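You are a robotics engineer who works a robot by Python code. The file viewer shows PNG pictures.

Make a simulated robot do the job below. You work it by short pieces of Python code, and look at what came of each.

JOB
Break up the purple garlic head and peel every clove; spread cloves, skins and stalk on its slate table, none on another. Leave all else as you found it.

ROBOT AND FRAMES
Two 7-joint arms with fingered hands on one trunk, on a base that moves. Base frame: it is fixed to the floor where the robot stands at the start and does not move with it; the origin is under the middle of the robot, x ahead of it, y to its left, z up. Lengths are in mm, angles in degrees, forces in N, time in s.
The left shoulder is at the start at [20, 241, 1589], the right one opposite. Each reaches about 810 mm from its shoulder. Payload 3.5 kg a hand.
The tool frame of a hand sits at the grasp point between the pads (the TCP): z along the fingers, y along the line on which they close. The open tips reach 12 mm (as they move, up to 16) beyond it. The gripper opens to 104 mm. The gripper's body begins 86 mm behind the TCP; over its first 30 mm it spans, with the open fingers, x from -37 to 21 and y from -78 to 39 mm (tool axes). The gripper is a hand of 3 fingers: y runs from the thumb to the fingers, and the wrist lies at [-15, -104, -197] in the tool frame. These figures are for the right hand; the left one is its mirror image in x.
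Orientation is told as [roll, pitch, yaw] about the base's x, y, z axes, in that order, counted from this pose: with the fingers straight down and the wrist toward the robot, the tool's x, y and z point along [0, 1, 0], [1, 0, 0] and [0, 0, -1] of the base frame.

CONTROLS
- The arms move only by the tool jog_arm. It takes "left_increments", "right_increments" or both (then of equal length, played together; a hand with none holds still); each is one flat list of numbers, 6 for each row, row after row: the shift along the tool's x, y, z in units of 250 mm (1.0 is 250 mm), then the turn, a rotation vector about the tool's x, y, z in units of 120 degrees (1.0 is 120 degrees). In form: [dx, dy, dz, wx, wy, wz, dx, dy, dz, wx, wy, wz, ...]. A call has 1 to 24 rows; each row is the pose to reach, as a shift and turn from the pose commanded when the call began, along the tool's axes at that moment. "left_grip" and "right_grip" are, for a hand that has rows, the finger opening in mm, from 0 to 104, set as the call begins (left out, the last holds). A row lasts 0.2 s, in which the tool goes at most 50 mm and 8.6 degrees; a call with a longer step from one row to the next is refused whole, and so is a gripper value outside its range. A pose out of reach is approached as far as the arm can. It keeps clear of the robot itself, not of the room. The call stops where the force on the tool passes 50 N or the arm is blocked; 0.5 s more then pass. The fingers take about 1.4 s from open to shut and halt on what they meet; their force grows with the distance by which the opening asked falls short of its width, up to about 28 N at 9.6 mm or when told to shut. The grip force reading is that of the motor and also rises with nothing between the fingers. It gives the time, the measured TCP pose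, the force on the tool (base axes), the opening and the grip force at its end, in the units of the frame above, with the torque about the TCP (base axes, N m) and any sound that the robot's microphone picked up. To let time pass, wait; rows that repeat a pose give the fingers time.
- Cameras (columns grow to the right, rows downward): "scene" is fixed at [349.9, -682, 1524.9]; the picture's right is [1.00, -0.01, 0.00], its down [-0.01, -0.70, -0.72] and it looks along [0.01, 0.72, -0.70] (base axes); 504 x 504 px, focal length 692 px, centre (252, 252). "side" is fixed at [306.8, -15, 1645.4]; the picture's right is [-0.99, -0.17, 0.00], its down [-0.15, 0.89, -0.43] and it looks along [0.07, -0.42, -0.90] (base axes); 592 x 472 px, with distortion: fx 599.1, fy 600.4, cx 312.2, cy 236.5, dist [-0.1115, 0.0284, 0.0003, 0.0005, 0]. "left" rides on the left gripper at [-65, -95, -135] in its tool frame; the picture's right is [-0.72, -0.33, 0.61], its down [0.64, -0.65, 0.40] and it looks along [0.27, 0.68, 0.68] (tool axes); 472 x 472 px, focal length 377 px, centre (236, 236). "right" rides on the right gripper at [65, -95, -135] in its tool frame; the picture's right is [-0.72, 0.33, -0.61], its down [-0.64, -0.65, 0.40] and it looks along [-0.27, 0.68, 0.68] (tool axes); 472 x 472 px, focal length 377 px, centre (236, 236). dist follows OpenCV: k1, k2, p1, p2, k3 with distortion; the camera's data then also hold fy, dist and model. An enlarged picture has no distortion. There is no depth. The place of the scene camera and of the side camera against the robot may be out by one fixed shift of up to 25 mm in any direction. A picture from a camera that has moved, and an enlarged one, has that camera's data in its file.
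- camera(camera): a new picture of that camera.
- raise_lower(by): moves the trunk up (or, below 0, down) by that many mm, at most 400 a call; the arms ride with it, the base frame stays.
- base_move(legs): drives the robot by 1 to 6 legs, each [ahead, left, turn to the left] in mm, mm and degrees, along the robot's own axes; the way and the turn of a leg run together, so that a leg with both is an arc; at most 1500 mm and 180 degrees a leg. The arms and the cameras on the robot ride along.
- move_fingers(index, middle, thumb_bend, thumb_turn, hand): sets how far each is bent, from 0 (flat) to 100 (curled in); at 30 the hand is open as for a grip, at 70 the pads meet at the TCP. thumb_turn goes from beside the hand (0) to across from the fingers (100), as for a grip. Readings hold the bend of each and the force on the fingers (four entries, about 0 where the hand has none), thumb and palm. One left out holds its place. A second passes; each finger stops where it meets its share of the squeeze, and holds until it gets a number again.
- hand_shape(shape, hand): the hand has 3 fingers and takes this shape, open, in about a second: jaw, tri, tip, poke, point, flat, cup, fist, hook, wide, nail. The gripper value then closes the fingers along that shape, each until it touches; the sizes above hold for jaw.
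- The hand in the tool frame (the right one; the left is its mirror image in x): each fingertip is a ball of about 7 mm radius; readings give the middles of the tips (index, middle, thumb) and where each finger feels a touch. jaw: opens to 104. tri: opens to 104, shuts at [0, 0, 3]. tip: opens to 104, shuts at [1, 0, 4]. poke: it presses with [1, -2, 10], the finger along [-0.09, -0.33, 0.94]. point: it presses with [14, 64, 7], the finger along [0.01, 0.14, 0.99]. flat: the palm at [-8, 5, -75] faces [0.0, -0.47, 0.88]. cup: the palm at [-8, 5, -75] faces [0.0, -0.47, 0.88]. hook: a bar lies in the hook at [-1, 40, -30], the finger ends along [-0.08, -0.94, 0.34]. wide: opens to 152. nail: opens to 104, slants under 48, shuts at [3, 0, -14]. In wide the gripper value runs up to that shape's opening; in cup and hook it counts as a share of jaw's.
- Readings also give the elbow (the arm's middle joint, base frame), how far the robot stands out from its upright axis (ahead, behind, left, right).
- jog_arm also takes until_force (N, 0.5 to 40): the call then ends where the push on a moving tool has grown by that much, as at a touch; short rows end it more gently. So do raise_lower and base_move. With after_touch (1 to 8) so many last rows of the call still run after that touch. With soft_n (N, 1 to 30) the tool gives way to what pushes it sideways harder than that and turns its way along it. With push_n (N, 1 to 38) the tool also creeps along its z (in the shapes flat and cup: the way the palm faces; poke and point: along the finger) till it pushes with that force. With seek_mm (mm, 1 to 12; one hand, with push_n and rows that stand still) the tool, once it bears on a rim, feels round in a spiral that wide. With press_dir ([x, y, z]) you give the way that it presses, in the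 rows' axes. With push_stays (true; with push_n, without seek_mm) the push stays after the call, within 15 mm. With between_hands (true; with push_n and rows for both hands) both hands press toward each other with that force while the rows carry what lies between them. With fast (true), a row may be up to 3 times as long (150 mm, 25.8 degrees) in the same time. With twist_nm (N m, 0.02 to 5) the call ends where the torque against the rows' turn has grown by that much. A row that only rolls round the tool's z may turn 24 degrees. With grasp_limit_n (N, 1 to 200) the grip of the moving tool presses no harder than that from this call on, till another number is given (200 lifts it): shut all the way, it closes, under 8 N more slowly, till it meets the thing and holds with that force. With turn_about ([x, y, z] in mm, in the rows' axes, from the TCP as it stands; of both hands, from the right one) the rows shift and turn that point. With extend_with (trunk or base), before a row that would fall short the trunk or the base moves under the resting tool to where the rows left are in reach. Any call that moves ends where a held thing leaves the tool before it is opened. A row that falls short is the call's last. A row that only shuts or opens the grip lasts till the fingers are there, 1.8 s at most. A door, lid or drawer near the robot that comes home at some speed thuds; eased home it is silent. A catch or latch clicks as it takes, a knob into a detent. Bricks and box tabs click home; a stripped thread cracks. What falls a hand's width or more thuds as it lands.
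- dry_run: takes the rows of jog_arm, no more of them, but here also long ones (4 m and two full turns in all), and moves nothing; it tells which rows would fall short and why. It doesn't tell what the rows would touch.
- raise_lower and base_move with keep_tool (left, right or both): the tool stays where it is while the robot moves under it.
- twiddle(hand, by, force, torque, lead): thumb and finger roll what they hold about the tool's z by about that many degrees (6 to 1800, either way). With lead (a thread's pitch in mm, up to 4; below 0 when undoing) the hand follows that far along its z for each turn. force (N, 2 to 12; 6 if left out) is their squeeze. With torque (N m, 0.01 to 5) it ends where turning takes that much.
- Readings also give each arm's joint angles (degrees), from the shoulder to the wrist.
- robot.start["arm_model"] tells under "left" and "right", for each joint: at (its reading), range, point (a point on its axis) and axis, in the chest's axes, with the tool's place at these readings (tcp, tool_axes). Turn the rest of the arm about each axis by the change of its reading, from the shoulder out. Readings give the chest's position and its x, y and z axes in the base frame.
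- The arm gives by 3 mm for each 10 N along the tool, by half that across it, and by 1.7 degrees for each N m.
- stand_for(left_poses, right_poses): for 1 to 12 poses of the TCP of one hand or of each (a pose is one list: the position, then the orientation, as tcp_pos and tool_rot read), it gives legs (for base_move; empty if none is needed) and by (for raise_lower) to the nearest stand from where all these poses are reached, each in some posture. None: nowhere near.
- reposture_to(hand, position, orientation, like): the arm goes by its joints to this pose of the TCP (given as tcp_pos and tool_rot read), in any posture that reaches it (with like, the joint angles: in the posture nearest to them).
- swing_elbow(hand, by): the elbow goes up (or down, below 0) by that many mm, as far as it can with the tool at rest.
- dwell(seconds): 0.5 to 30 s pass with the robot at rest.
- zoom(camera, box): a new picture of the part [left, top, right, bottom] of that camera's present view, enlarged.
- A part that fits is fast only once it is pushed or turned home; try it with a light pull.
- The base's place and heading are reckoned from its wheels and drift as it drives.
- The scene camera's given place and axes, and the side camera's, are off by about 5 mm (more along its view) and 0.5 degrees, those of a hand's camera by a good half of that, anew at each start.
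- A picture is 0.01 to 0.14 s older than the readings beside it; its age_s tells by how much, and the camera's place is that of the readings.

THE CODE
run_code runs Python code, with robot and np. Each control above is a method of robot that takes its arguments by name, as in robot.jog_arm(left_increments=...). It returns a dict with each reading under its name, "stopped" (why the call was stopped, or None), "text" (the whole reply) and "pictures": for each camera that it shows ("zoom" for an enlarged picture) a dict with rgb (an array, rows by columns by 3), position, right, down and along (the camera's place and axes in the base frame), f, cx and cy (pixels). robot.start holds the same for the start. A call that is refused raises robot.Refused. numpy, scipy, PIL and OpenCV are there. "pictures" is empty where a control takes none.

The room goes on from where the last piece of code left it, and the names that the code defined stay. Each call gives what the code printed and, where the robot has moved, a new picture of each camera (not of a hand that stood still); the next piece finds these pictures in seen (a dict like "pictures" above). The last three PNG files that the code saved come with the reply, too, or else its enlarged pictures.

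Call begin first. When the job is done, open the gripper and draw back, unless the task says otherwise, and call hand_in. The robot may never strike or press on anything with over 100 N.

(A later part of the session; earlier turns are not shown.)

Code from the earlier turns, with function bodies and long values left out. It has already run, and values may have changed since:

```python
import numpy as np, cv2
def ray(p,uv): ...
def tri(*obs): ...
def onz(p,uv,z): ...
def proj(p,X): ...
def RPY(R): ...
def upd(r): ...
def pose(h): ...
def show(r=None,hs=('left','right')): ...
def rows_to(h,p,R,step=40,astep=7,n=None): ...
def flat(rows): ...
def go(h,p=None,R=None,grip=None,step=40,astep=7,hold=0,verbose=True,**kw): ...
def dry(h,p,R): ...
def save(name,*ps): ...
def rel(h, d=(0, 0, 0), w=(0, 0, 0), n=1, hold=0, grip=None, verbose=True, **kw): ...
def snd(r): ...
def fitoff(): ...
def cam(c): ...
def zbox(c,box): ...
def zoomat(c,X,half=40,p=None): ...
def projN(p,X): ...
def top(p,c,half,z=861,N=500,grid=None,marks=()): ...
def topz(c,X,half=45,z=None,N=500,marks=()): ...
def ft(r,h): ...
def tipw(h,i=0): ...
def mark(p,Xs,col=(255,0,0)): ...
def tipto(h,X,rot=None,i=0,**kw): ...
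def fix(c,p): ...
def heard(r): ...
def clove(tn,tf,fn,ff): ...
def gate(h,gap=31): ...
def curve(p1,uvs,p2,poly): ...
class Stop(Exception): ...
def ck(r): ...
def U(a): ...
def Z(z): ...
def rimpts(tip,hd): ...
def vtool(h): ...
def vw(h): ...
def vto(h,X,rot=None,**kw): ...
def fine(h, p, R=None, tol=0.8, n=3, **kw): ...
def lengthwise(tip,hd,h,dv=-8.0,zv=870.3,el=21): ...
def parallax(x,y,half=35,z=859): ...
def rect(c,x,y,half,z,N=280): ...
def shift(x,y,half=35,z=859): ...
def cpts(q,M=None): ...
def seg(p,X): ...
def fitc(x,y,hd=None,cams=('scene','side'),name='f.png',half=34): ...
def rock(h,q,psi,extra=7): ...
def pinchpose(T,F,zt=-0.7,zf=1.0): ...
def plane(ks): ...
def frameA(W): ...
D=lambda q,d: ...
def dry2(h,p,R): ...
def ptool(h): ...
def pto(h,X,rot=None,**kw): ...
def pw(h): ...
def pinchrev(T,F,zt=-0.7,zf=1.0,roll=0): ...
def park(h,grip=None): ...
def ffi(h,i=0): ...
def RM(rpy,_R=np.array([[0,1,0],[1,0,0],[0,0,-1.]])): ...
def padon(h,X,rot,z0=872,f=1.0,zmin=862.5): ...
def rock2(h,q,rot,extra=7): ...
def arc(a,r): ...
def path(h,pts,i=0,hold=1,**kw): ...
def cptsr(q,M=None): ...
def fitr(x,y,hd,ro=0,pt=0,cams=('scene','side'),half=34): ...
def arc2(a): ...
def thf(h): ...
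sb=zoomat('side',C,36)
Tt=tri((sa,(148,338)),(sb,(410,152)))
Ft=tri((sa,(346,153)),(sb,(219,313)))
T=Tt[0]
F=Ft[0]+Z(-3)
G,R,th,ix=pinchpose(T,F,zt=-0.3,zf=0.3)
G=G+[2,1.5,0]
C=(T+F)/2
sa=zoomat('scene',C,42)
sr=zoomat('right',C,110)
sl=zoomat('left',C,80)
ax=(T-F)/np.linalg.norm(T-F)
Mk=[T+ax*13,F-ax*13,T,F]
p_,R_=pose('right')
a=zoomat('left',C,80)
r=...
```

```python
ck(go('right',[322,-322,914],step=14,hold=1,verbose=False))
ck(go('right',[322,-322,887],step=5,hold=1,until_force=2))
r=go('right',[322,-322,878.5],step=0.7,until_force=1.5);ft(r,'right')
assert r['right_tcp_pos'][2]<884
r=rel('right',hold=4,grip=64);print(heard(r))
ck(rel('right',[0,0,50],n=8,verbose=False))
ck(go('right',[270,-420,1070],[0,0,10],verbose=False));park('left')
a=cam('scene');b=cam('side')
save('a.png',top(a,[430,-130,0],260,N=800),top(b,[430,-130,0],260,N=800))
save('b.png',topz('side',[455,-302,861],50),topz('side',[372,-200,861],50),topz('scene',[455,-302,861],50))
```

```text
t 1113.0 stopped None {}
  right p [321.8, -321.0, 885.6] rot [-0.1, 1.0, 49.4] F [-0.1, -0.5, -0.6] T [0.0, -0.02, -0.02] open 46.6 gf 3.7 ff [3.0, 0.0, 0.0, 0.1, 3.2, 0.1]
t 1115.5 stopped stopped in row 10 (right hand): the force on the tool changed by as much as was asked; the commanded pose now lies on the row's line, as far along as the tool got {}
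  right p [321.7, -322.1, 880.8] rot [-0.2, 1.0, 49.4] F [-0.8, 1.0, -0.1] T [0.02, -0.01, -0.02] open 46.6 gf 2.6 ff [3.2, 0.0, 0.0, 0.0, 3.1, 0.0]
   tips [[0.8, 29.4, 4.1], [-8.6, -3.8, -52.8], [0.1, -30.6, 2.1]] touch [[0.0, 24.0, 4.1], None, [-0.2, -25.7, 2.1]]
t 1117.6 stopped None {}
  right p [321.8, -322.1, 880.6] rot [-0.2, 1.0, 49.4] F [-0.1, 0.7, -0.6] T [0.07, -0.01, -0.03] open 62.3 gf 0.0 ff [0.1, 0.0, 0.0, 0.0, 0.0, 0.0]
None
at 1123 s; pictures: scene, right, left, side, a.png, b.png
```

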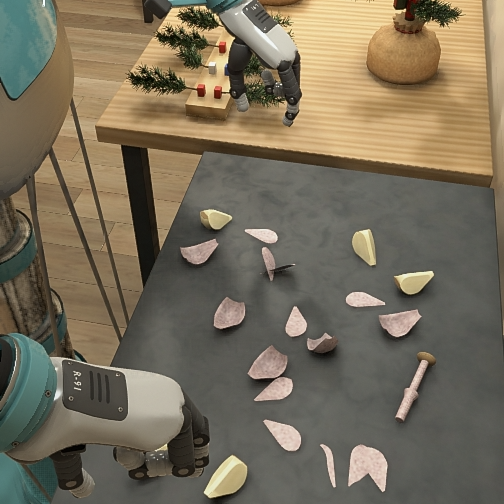

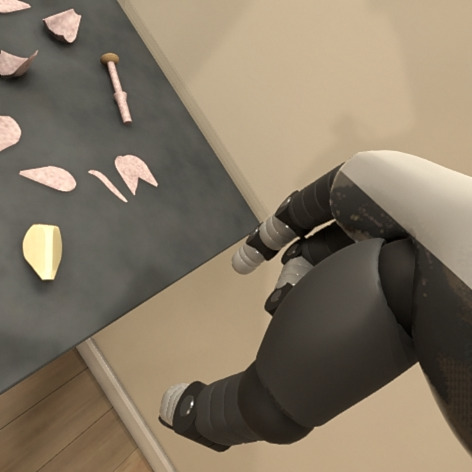

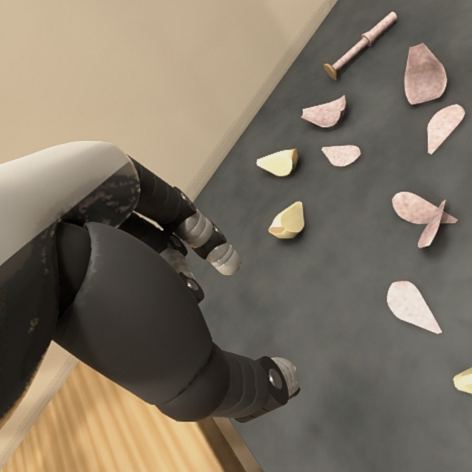

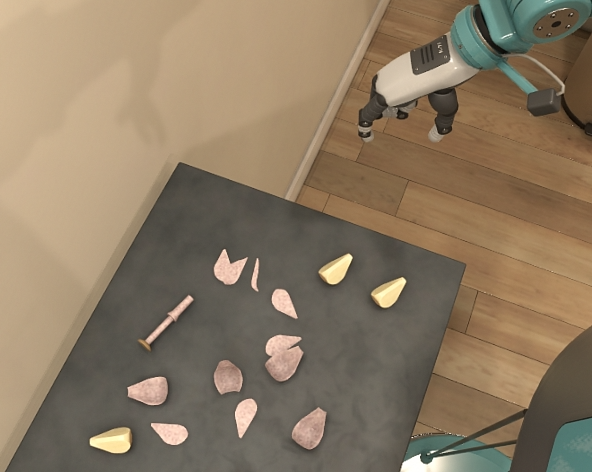

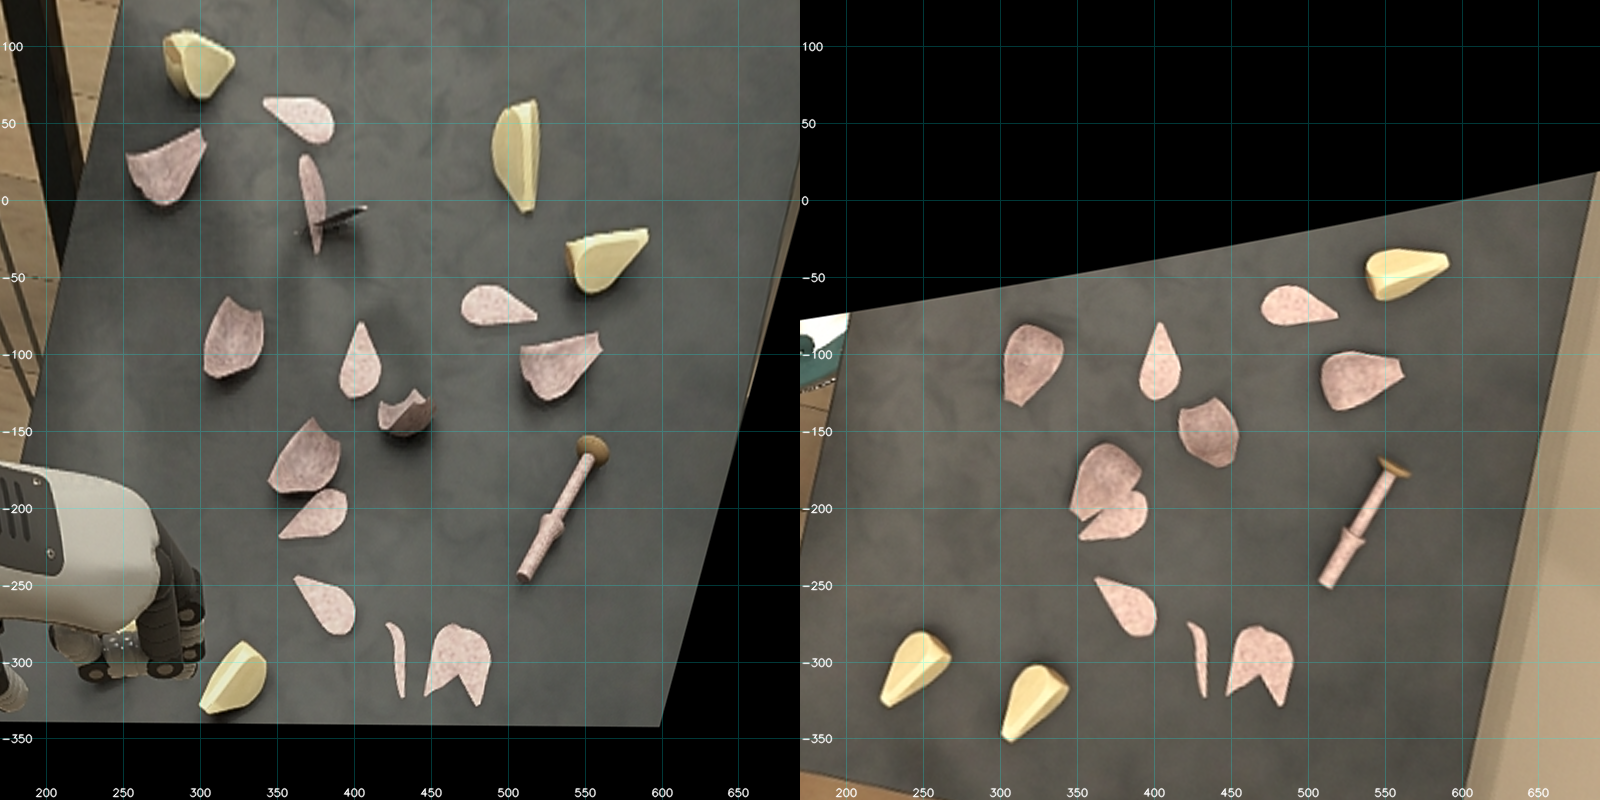

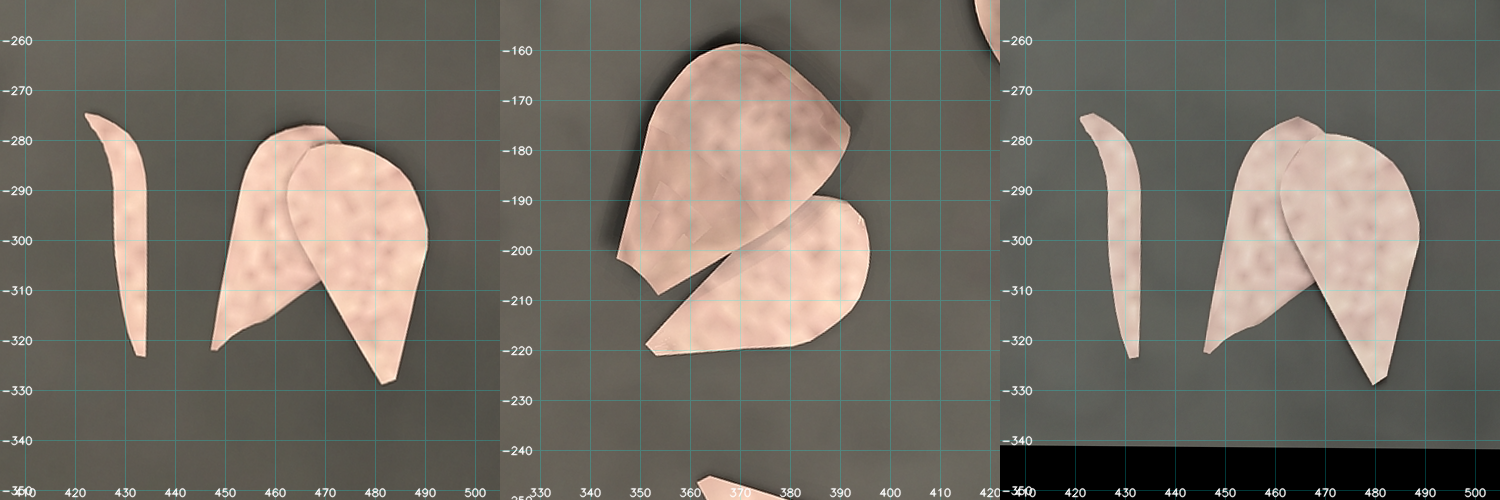

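```python
upd(robot.hand_shape(shape='point',hand='right'));upd(robot.dwell(seconds=0.8))
ck(go('right',[380,-330,1000],[0,-12,5],verbose=False))
padon('right',[484,-293],[0,-12,5],z0=870,f=0.7)
Cc=np.array([490,-315,861.])
ims=[topz('scene',Cc,55)]
for k in range(2):
    r=ck(rel('right',[5,-9,0],n=4,hold=1,until_force=4,verbose=False));print(tipw('right',0),ffi('right'),r.get('right_touch'))
    ims.append(topz('side',Cc,55))
save('a.png',*ims)
```

```text
pad [ 484.8 -294.8  866.2] [1.1, 0.0, 0.0, 0.0, 0.1, 0.0] [[12.5, 61.6, 4.2], None, None] None
[ 490.5 -303.6  866.8] 1.5 [[14.0, 61.1, 4.8], None, None]
[ 494.6 -312.4  865.6] 1.4 [[14.8, 61.7, 5.4], None, None]
at 1135 s; pictures: scene, right, side, a.png
```

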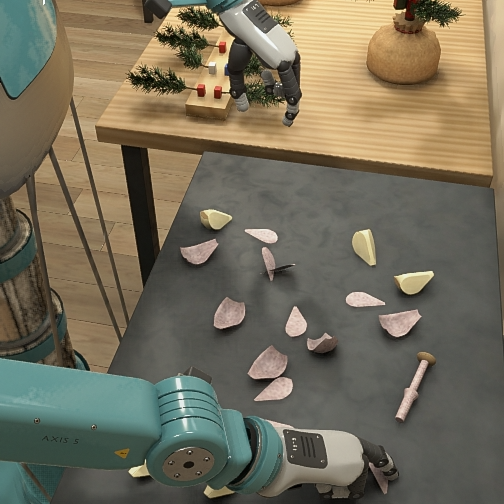

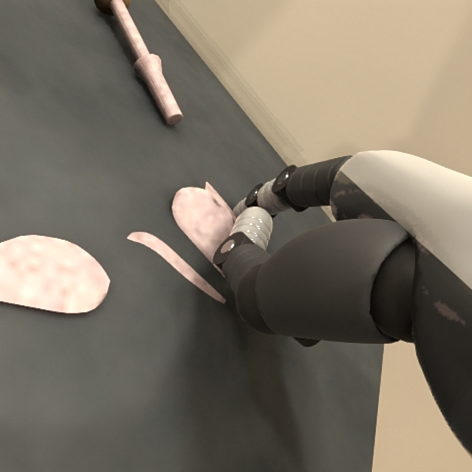

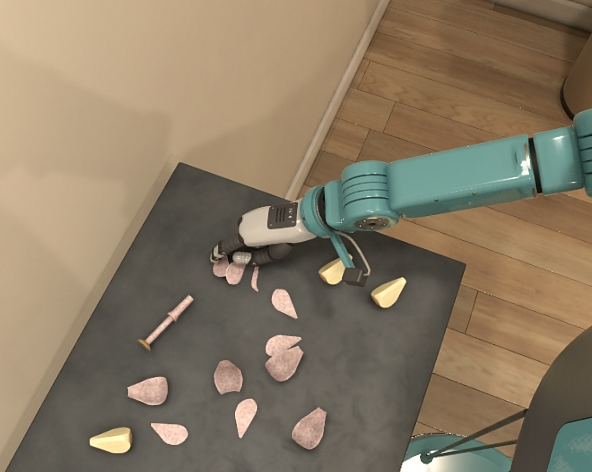

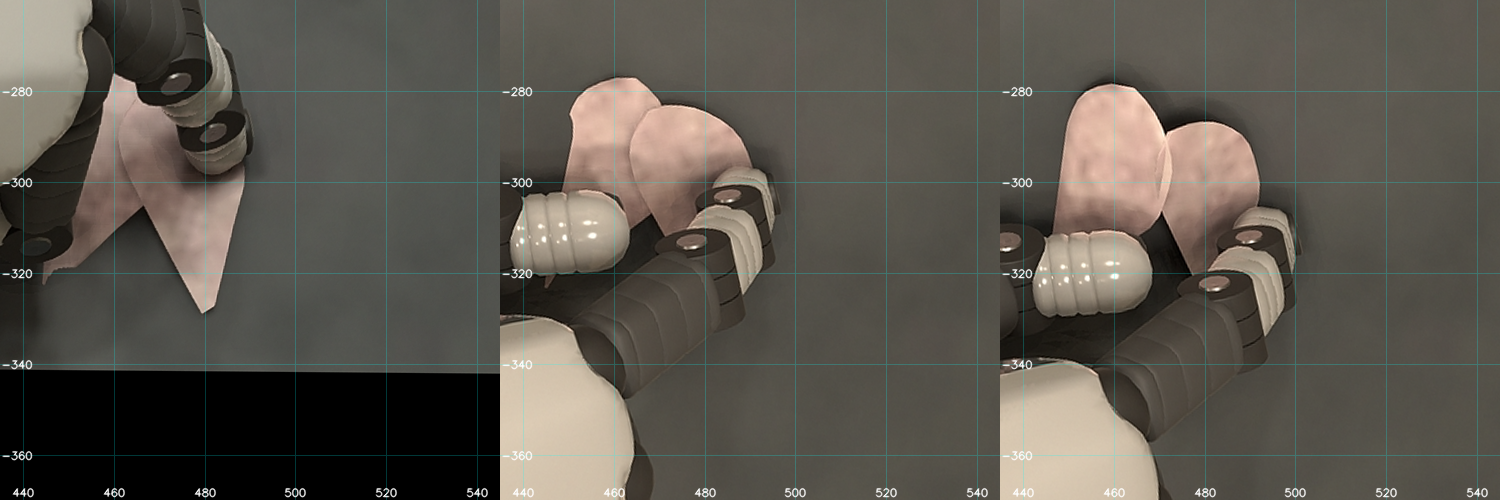

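```python
a=zoomat('right',[470,-300,863],70)
ck(rel('right',[0,0,12],n=6,verbose=False))
ck(rel('right',[-40,-60,90],n=5,verbose=False))
ck(go('right',[300,-420,1050],[0,0,10],verbose=False))
Cc=np.array([470,-303,863.])
sa=zoomat('scene',Cc,40);sb=zoomat('side',Cc,34);sr=zoomat('right',Cc,50)
save('a.png',a,sa,sb);save('b.png',sr,top(sb,Cc,45,z=861))
```

```text
at 1140 s; pictures: scene, right, side, a.png, b.png
```

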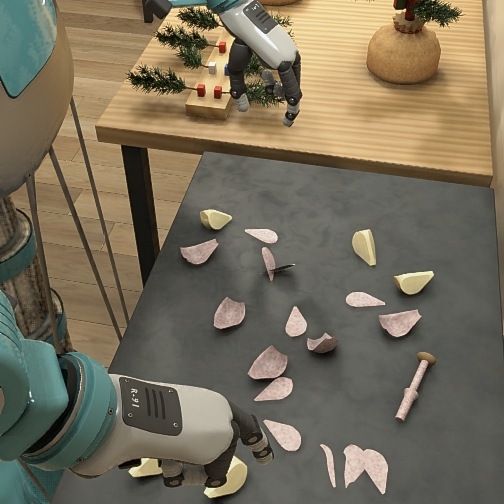

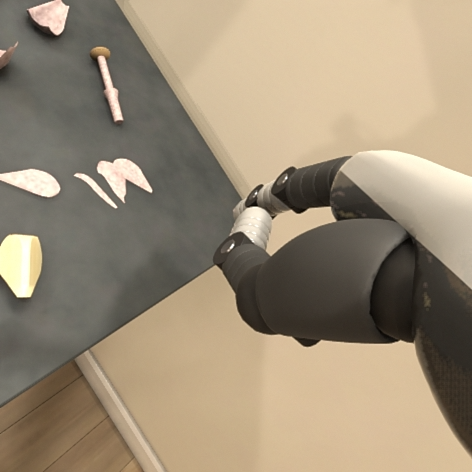

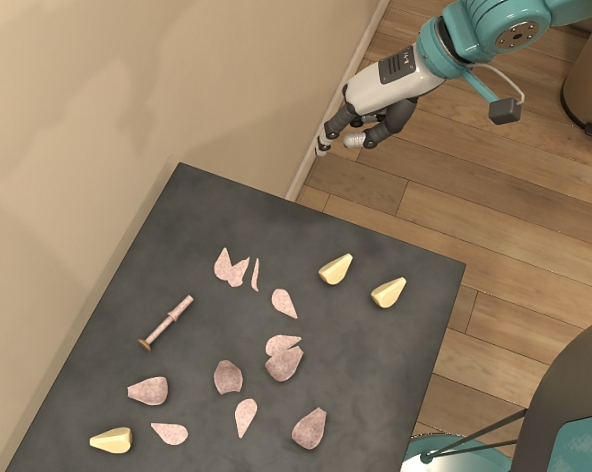

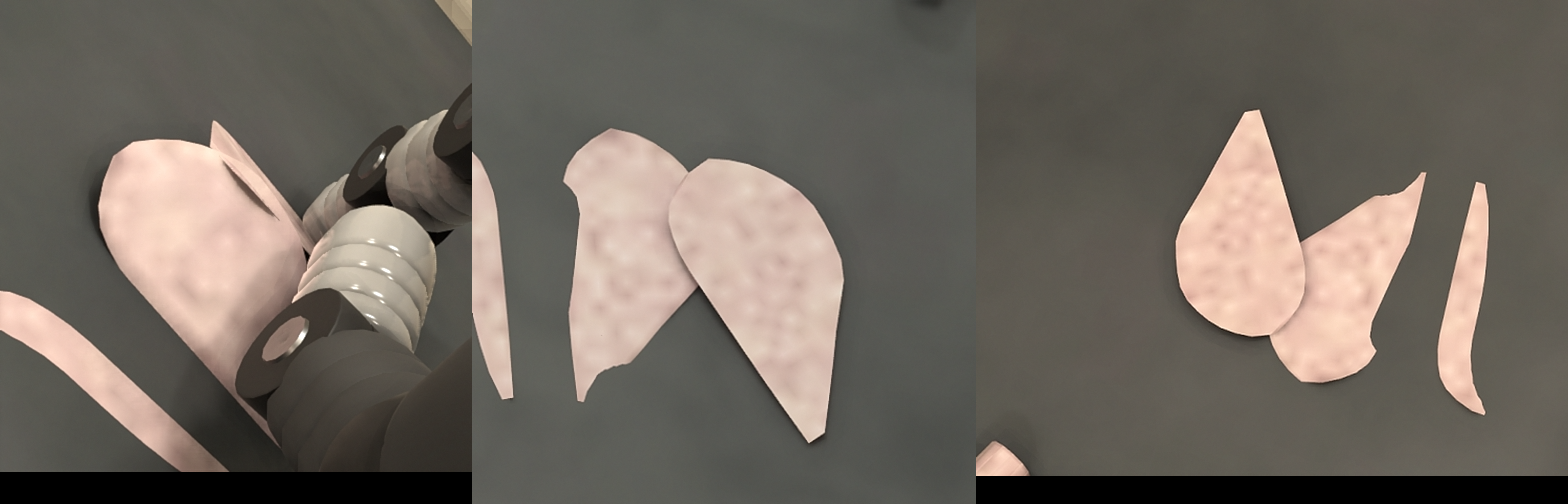

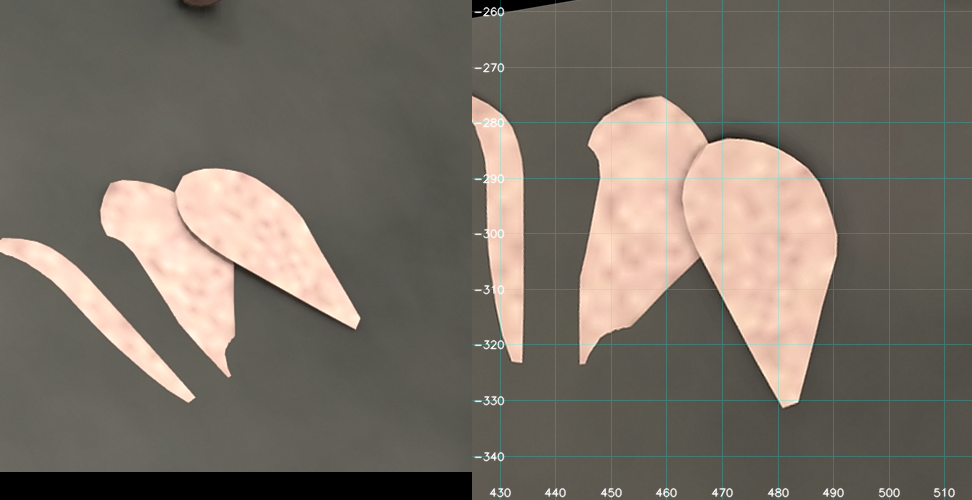

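```python
ck(go('right',[380,-330,1000],[0,-12,5],verbose=False))
padon('right',[480.5,-297.5],[0,-12,5],z0=870,f=0.9)
Cc=np.array([490,-315,861.])
a=topz('side',Cc,55)
r=ck(rel('right',[16,-22,0],n=2,hold=1,verbose=False));print(tipw('right',0),ffi('right'),r.get('right_touch'))
save('a.png',a,topz('side',Cc,55),zoomat('right',Cc,80))
```

```text
pad [ 478.1 -295.2  867. ] [2.1, 0.0, 0.0, 0.1, 0.0, 0.1] [[14.4, 61.7, 5.3], None, None] None
[ 494.8 -316.7  865.3] 1.7 [[14.5, 61.0, 5.8], None, None]
at 1149 s; pictures: scene, right, side, a.png
```

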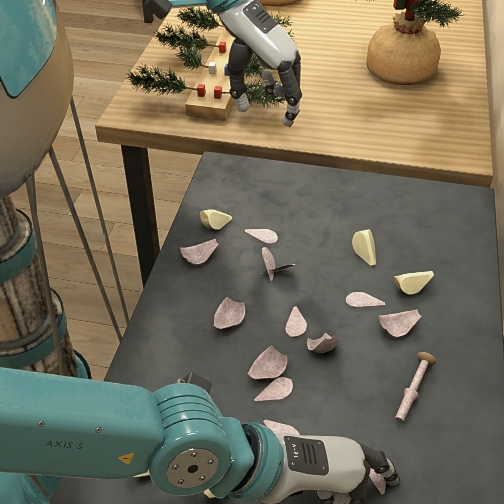

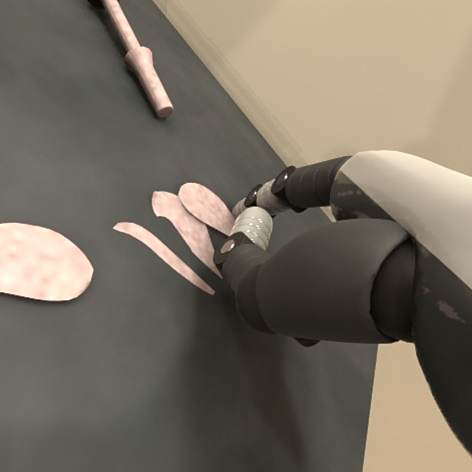

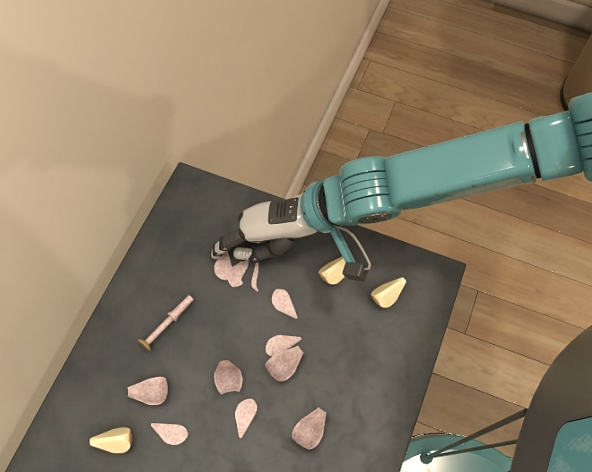

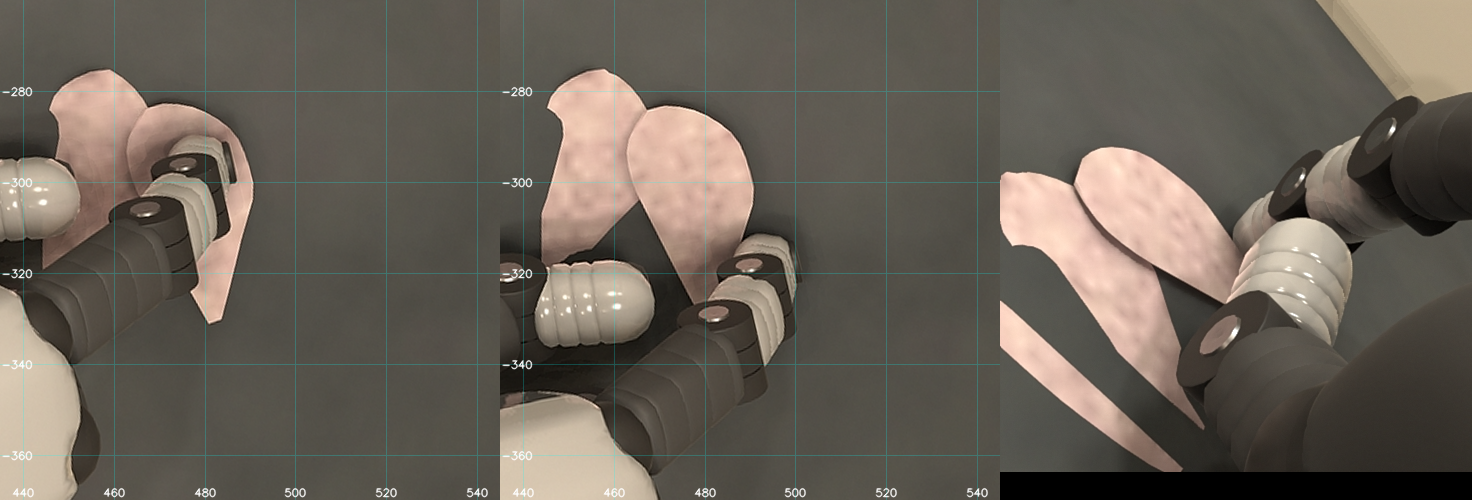

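```python
ck(rel('right',[0,0,50],n=6,verbose=False))
upd(robot.hand_shape(shape='nail',hand='right'));upd(robot.dwell(seconds=0.5))
r=rel('right',hold=6,grip=28,grasp_limit_n=200);ft(r,'right')
X=np.array([480.5,-312,0.])+[1,0,0];rot=[0,0,8]
ck(pto('right',X+Z(905),rot,verbose=False))
ck(pto('right',X+Z(876),rot,step=6,hold=1,until_force=2.5));print(tipw('right',0),tipw('right',2),tipw('right',1))
Cc=X+Z(861)
save('a.png',zoomat('right',Cc+Z(5),90),topz('side',Cc,40),zoomat('scene',Cc+Z(8),40))
```

```text
t 1155.1 stopped None {}
  right p [435.4, -336.1, 902.1] rot [0.2, -11.7, 4.9] F [1.0, -0.3, 0.1] T [0.05, 0.02, 0.0] open 28.3 gf 0.1 ff [0.1, 0.0, 0.0, 0.0, 0.0, 0.1]
   tips [[2.2, 20.4, -14.2], [-9.2, -4.3, -47.2], [3.0, -22.5, -15.3]] touch None
t 1157.6 stopped None {}
  right p [483.3, -315.0, 860.7] rot [0.2, -0.3, 7.8] F [-0.1, 0.3, -0.3] T [0.01, 0.0, 0.0] open 28.3 gf 0.0 ff [0.0, 0.0, 0.1, 0.1, 0.0, 0.1]
[ 503.1 -310.1  875. ] [ 460.5 -315.1  875.9] [ 480.1 -324.9  907.8]
at 1158 s; pictures: scene, right, side, a.png
```

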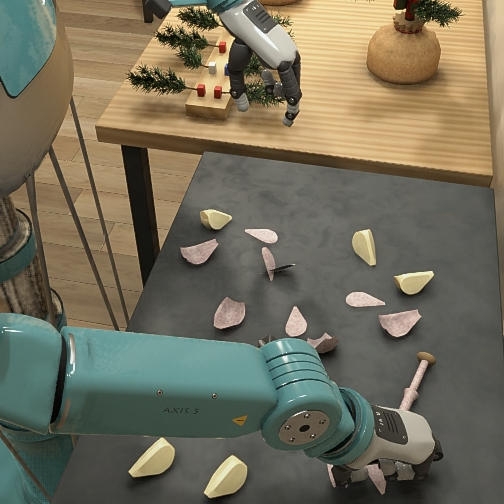

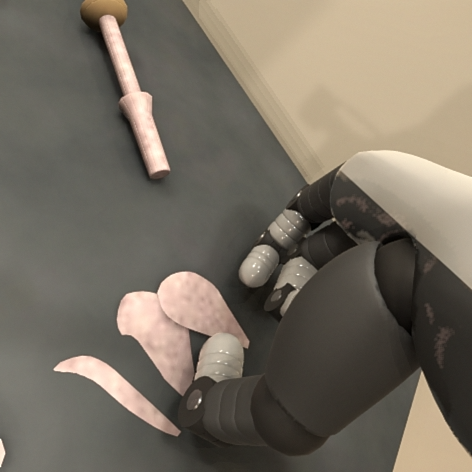

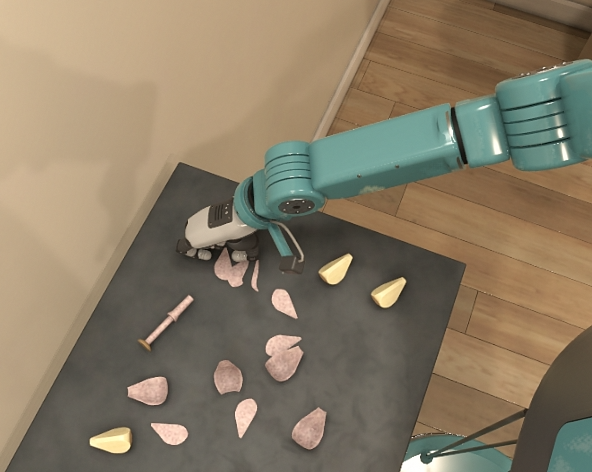

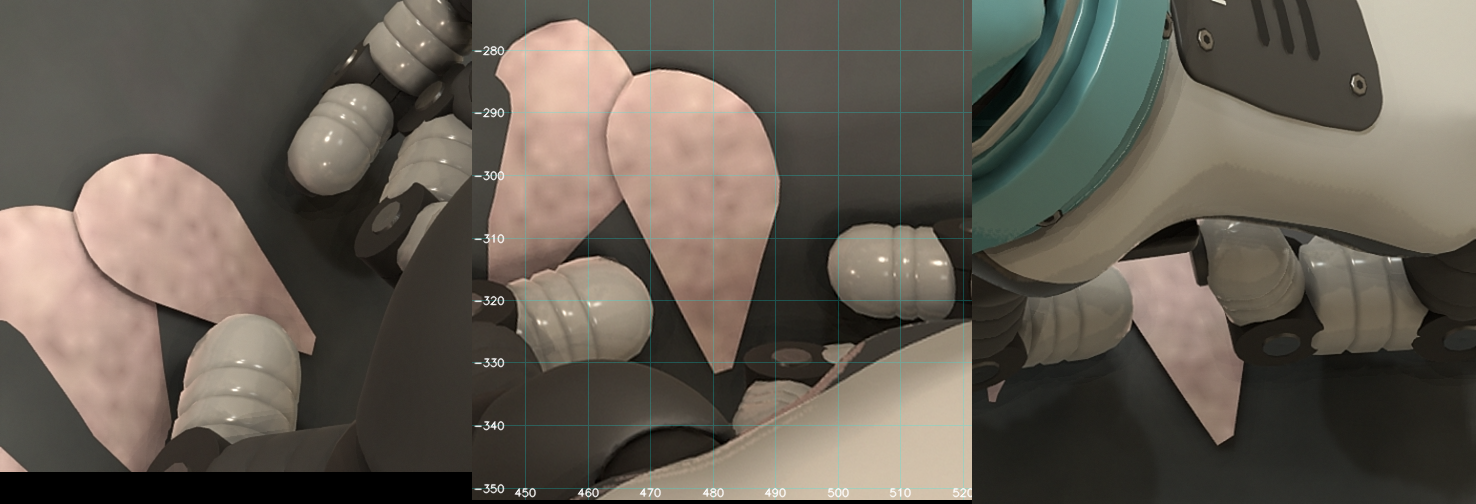

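```python
ck(rel('right',[2.5,0,-3],n=2,hold=1,until_force=2,verbose=False))
r=rel('right',hold=8,push_n=3);ft(r,'right');print(tipw('right',0),tipw('right',2))
a=topz('side',Cc,40)
r=rel('right',hold=6,grip=0,grasp_limit_n=5,push_n=3);ft(r,'right')
save('a.png',a,topz('side',Cc,40),zoomat('right',Cc+Z(5),90))
```

```text
t 1160.5 stopped None {}
  right p [486.8, -314.8, 854.0] rot [0.2, -0.4, 7.8] F [-1.3, -0.6, 3.0] T [0.03, -0.02, 0.01] open 27.7 gf 0.1 ff [2.6, 0.0, 0.0, 0.0, 0.9, 0.0]
   tips [[2.2, 20.4, -14.2], [-9.2, -4.3, -47.2], [3.0, -22.5, -15.3]] touch [[5.7, 16.9, -7.1], None, [7.4, -24.5, -7.3]]
[ 506.6 -309.9  868.3] [ 464.  -314.9  869.2]
t 1162.4 stopped None {}
  right p [485.2, -314.0, 854.2] rot [0.2, -0.5, 7.8] F [-3.7, 0.1, 5.9] T [0.02, -0.02, 0.01] open 3.0 gf 0.0 ff [5.3, 0.0, 0.0, 0.0, 11.3, 0.1]
   tips [[3.7, 10.2, -12.9], [-9.2, -4.3, -47.2], [2.6, -8.7, -13.8]] touch [[3.6, 5.9, -7.3], None, [1.5, -6.2, -7.3]]
at 1162 s; pictures: scene, right, side, a.png
```

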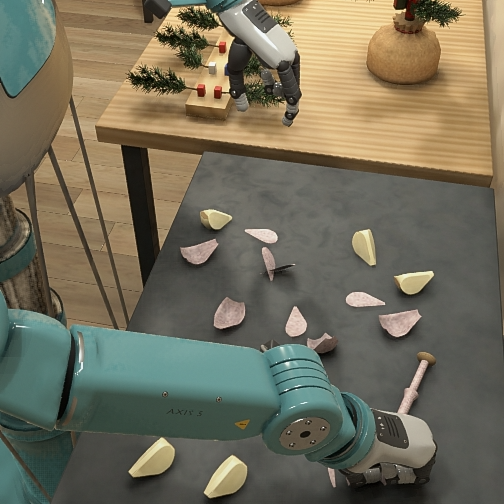

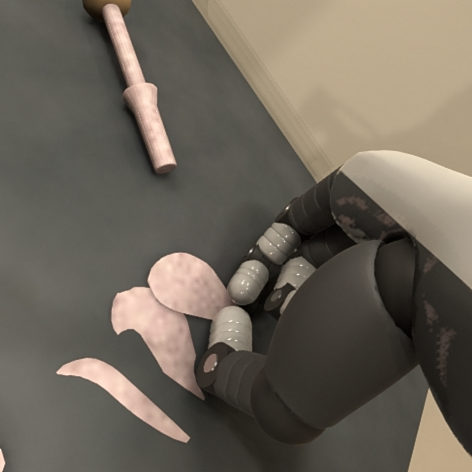

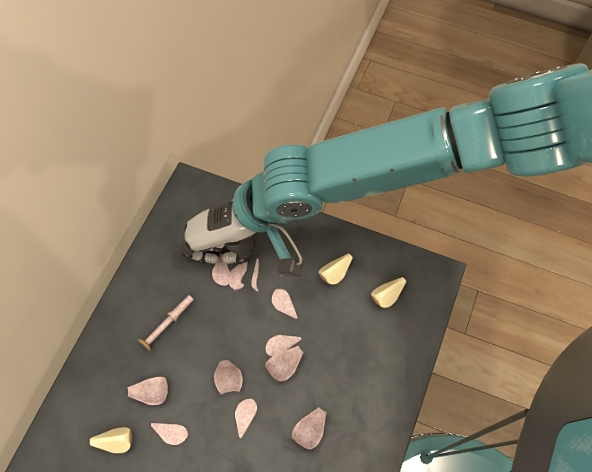

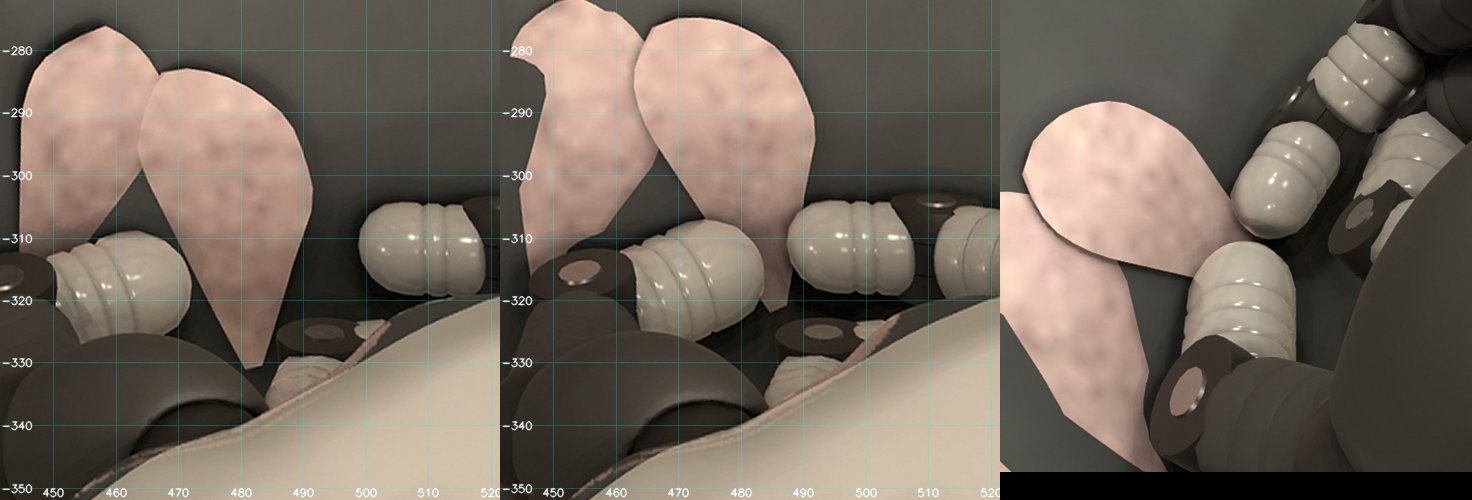

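```python
r=rel('right',[0,0,8],n=2,hold=1);ft(r,'right')
save('a.png',topz('side',Cc,40),zoomat('right',Cc+Z(5),90),zoomat('scene',Cc+Z(5),40))
```

```text
t 1163.5 stopped None {}
  right p [486.7, -315.3, 859.6] rot [0.3, -0.3, 7.8] F [0.3, -0.2, 0.9] T [0.02, 0.01, -0.01] open 2.2 gf 5.1 ff [5.1, 0.0, 0.0, 0.0, 9.6, 0.0]
   tips [[4.0, 10.0, -13.0], [-9.5, -5.3, -55.7], [3.0, -9.5, -13.6]] touch [[1.7, 4.2, -7.7], None, [5.2, -5.6, -6.8]]
at 1164 s; pictures: scene, right, side, a.png
```

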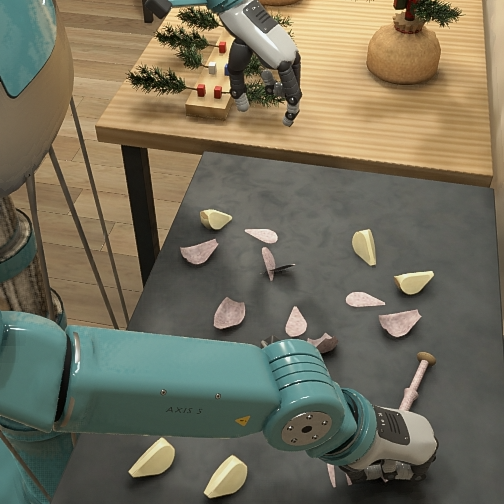

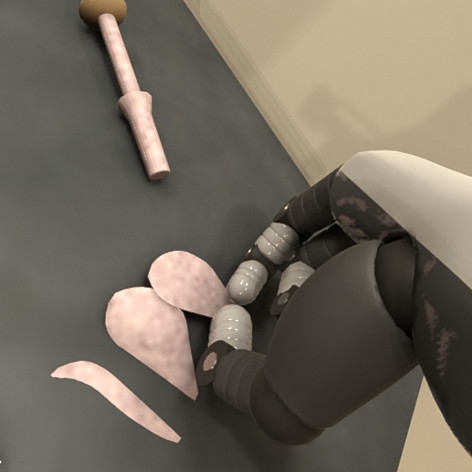

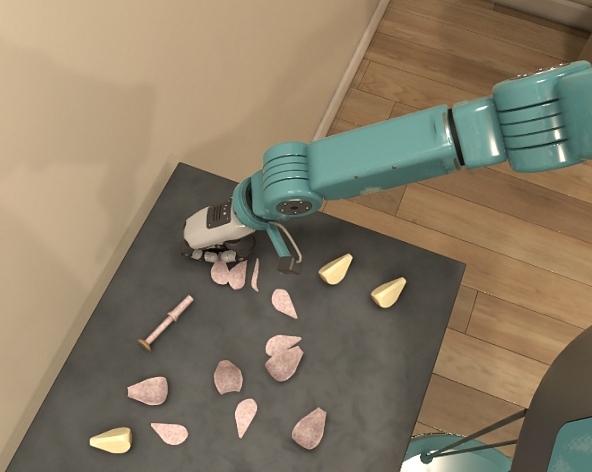

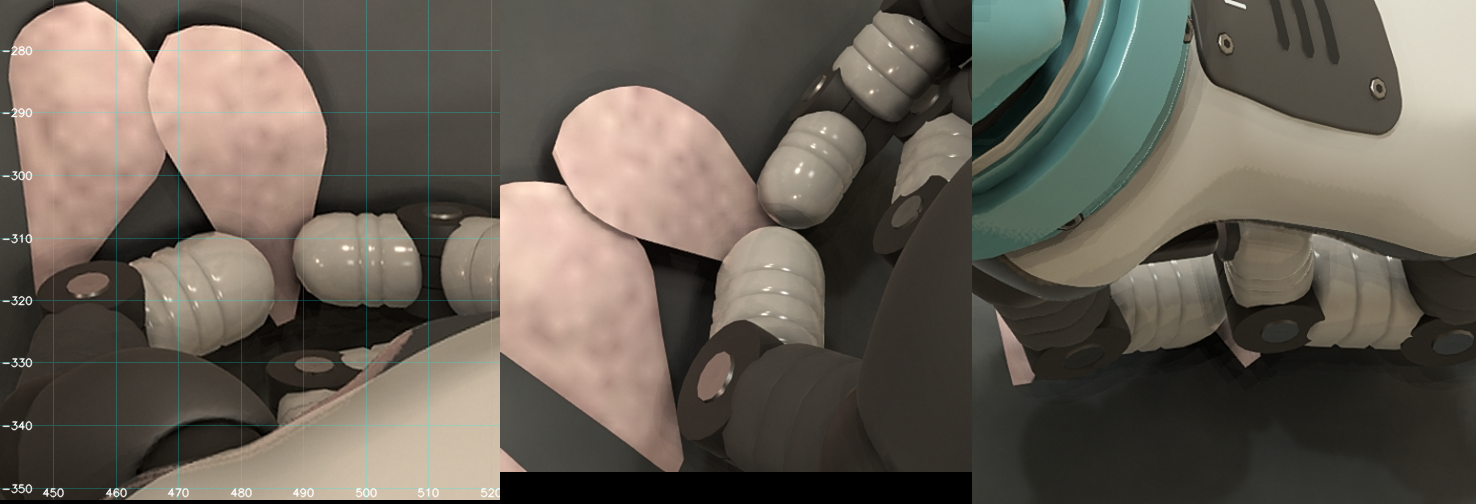

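```python
r=rel('right',[12,-3,0],n=4,hold=1);ft(r,'right')
a=topz('side',Cc,50)
r=rel('right',[30,-22,0],n=8,hold=1);ft(r,'right')
save('a.png',a,topz('side',Cc+[15,0,0],65),zoomat('right',Cc+[25,0,5],130))
```

```text
t 1164.6 stopped None {}
  right p [498.4, -316.7, 859.9] rot [0.3, -0.3, 7.8] F [-0.8, -0.5, -0.4] T [0.02, -0.01, -0.02] open 2.2 gf 5.1 ff [5.3, 0.0, 0.0, 0.0, 9.9, 0.1]
   tips [[4.0, 10.0, -13.0], [-8.9, -3.2, -57.1], [3.0, -9.5, -13.6]] touch [[1.9, 5.0, -7.4], None, [4.7, -5.5, -7.9]]
t 1166.7 stopped None {}
  right p [528.0, -338.3, 858.7] rot [0.3, -0.3, 7.8] F [-0.8, -0.1, 0.0] T [-0.02, 0.03, -0.03] open 2.2 gf 5.1 ff [6.5, 0.0, 0.0, 0.0, 11.3, 0.0]
   tips [[4.0, 10.0, -13.0], [-8.9, -3.2, -57.1], [3.2, -9.5, -14.2]] touch [[2.7, 5.9, -6.5], None, [4.4, -5.8, -7.2]]
at 1167 s; pictures: scene, right, side, a.png
```

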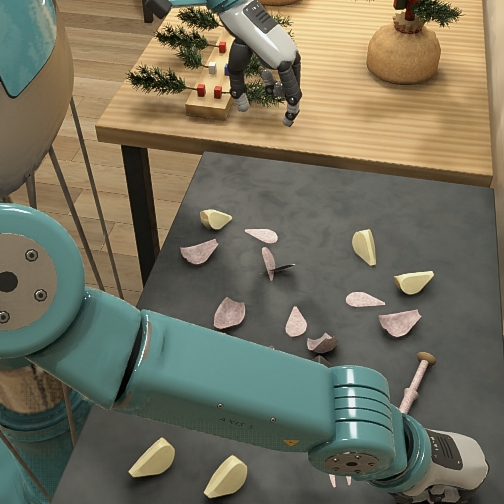

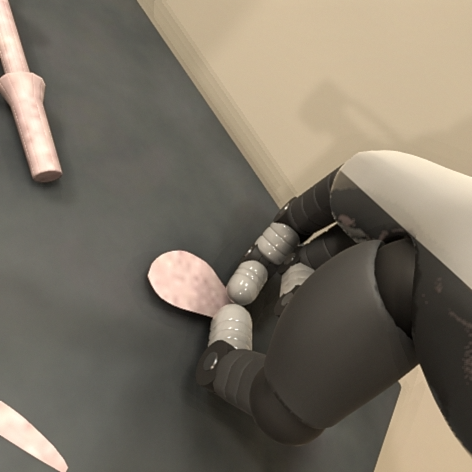

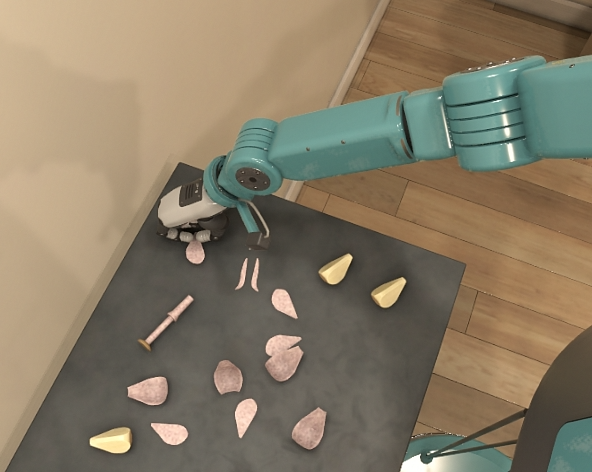

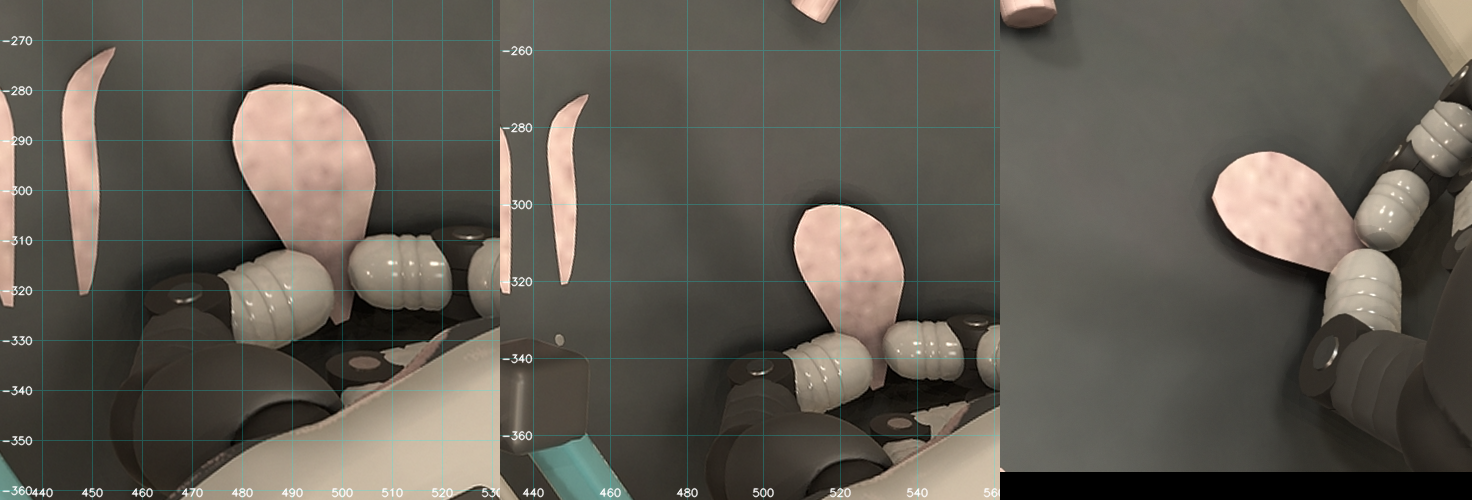

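```python
r=rel('right',[0,0,-3.5],n=4,hold=1,until_force=1.5);ft(r,'right')
r=rel('right',hold=4,grip=34)
ck(rel('right',[0,0,45],n=8,verbose=False))
ck(go('right',[290,-420,1060],[0,0,10],verbose=False))
save('a.png',topz('side',[470,-305,861],85),topz('side',[350,-190,861],70))
Cs=np.array([368,-182,868.]);sa=zoomat('scene',Cs,36);sb=zoomat('side',Cs,36);save('b.png',sa,sb)
```

```text
t 1167.9 stopped None {}
  right p [528.1, -339.5, 855.4] rot [0.3, -0.3, 7.8] F [0.2, -0.5, -0.7] T [0.03, 0.0, 0.01] open 2.2 gf 5.1 ff [6.5, 0.0, 0.0, 0.0, 11.2, 0.1]
   tips [[4.0, 10.0, -13.0], [-8.9, -3.2, -57.1], [3.2, -9.5, -14.2]] touch [[2.7, 6.1, -7.1], None, [5.2, -6.6, -8.1]]
t 1169.7 stopped None {}
  right p [528.1, -339.5, 855.4] rot [0.3, -0.3, 7.8] F [0.5, -0.2, -0.2] T [-0.02, 0.01, 0.02] open 33.3 gf 0.1 ff [0.0, 0.1, 0.0, 0.1, 0.0, 0.1]
at 1174 s; pictures: scene, right, side, a.png, b.png
```

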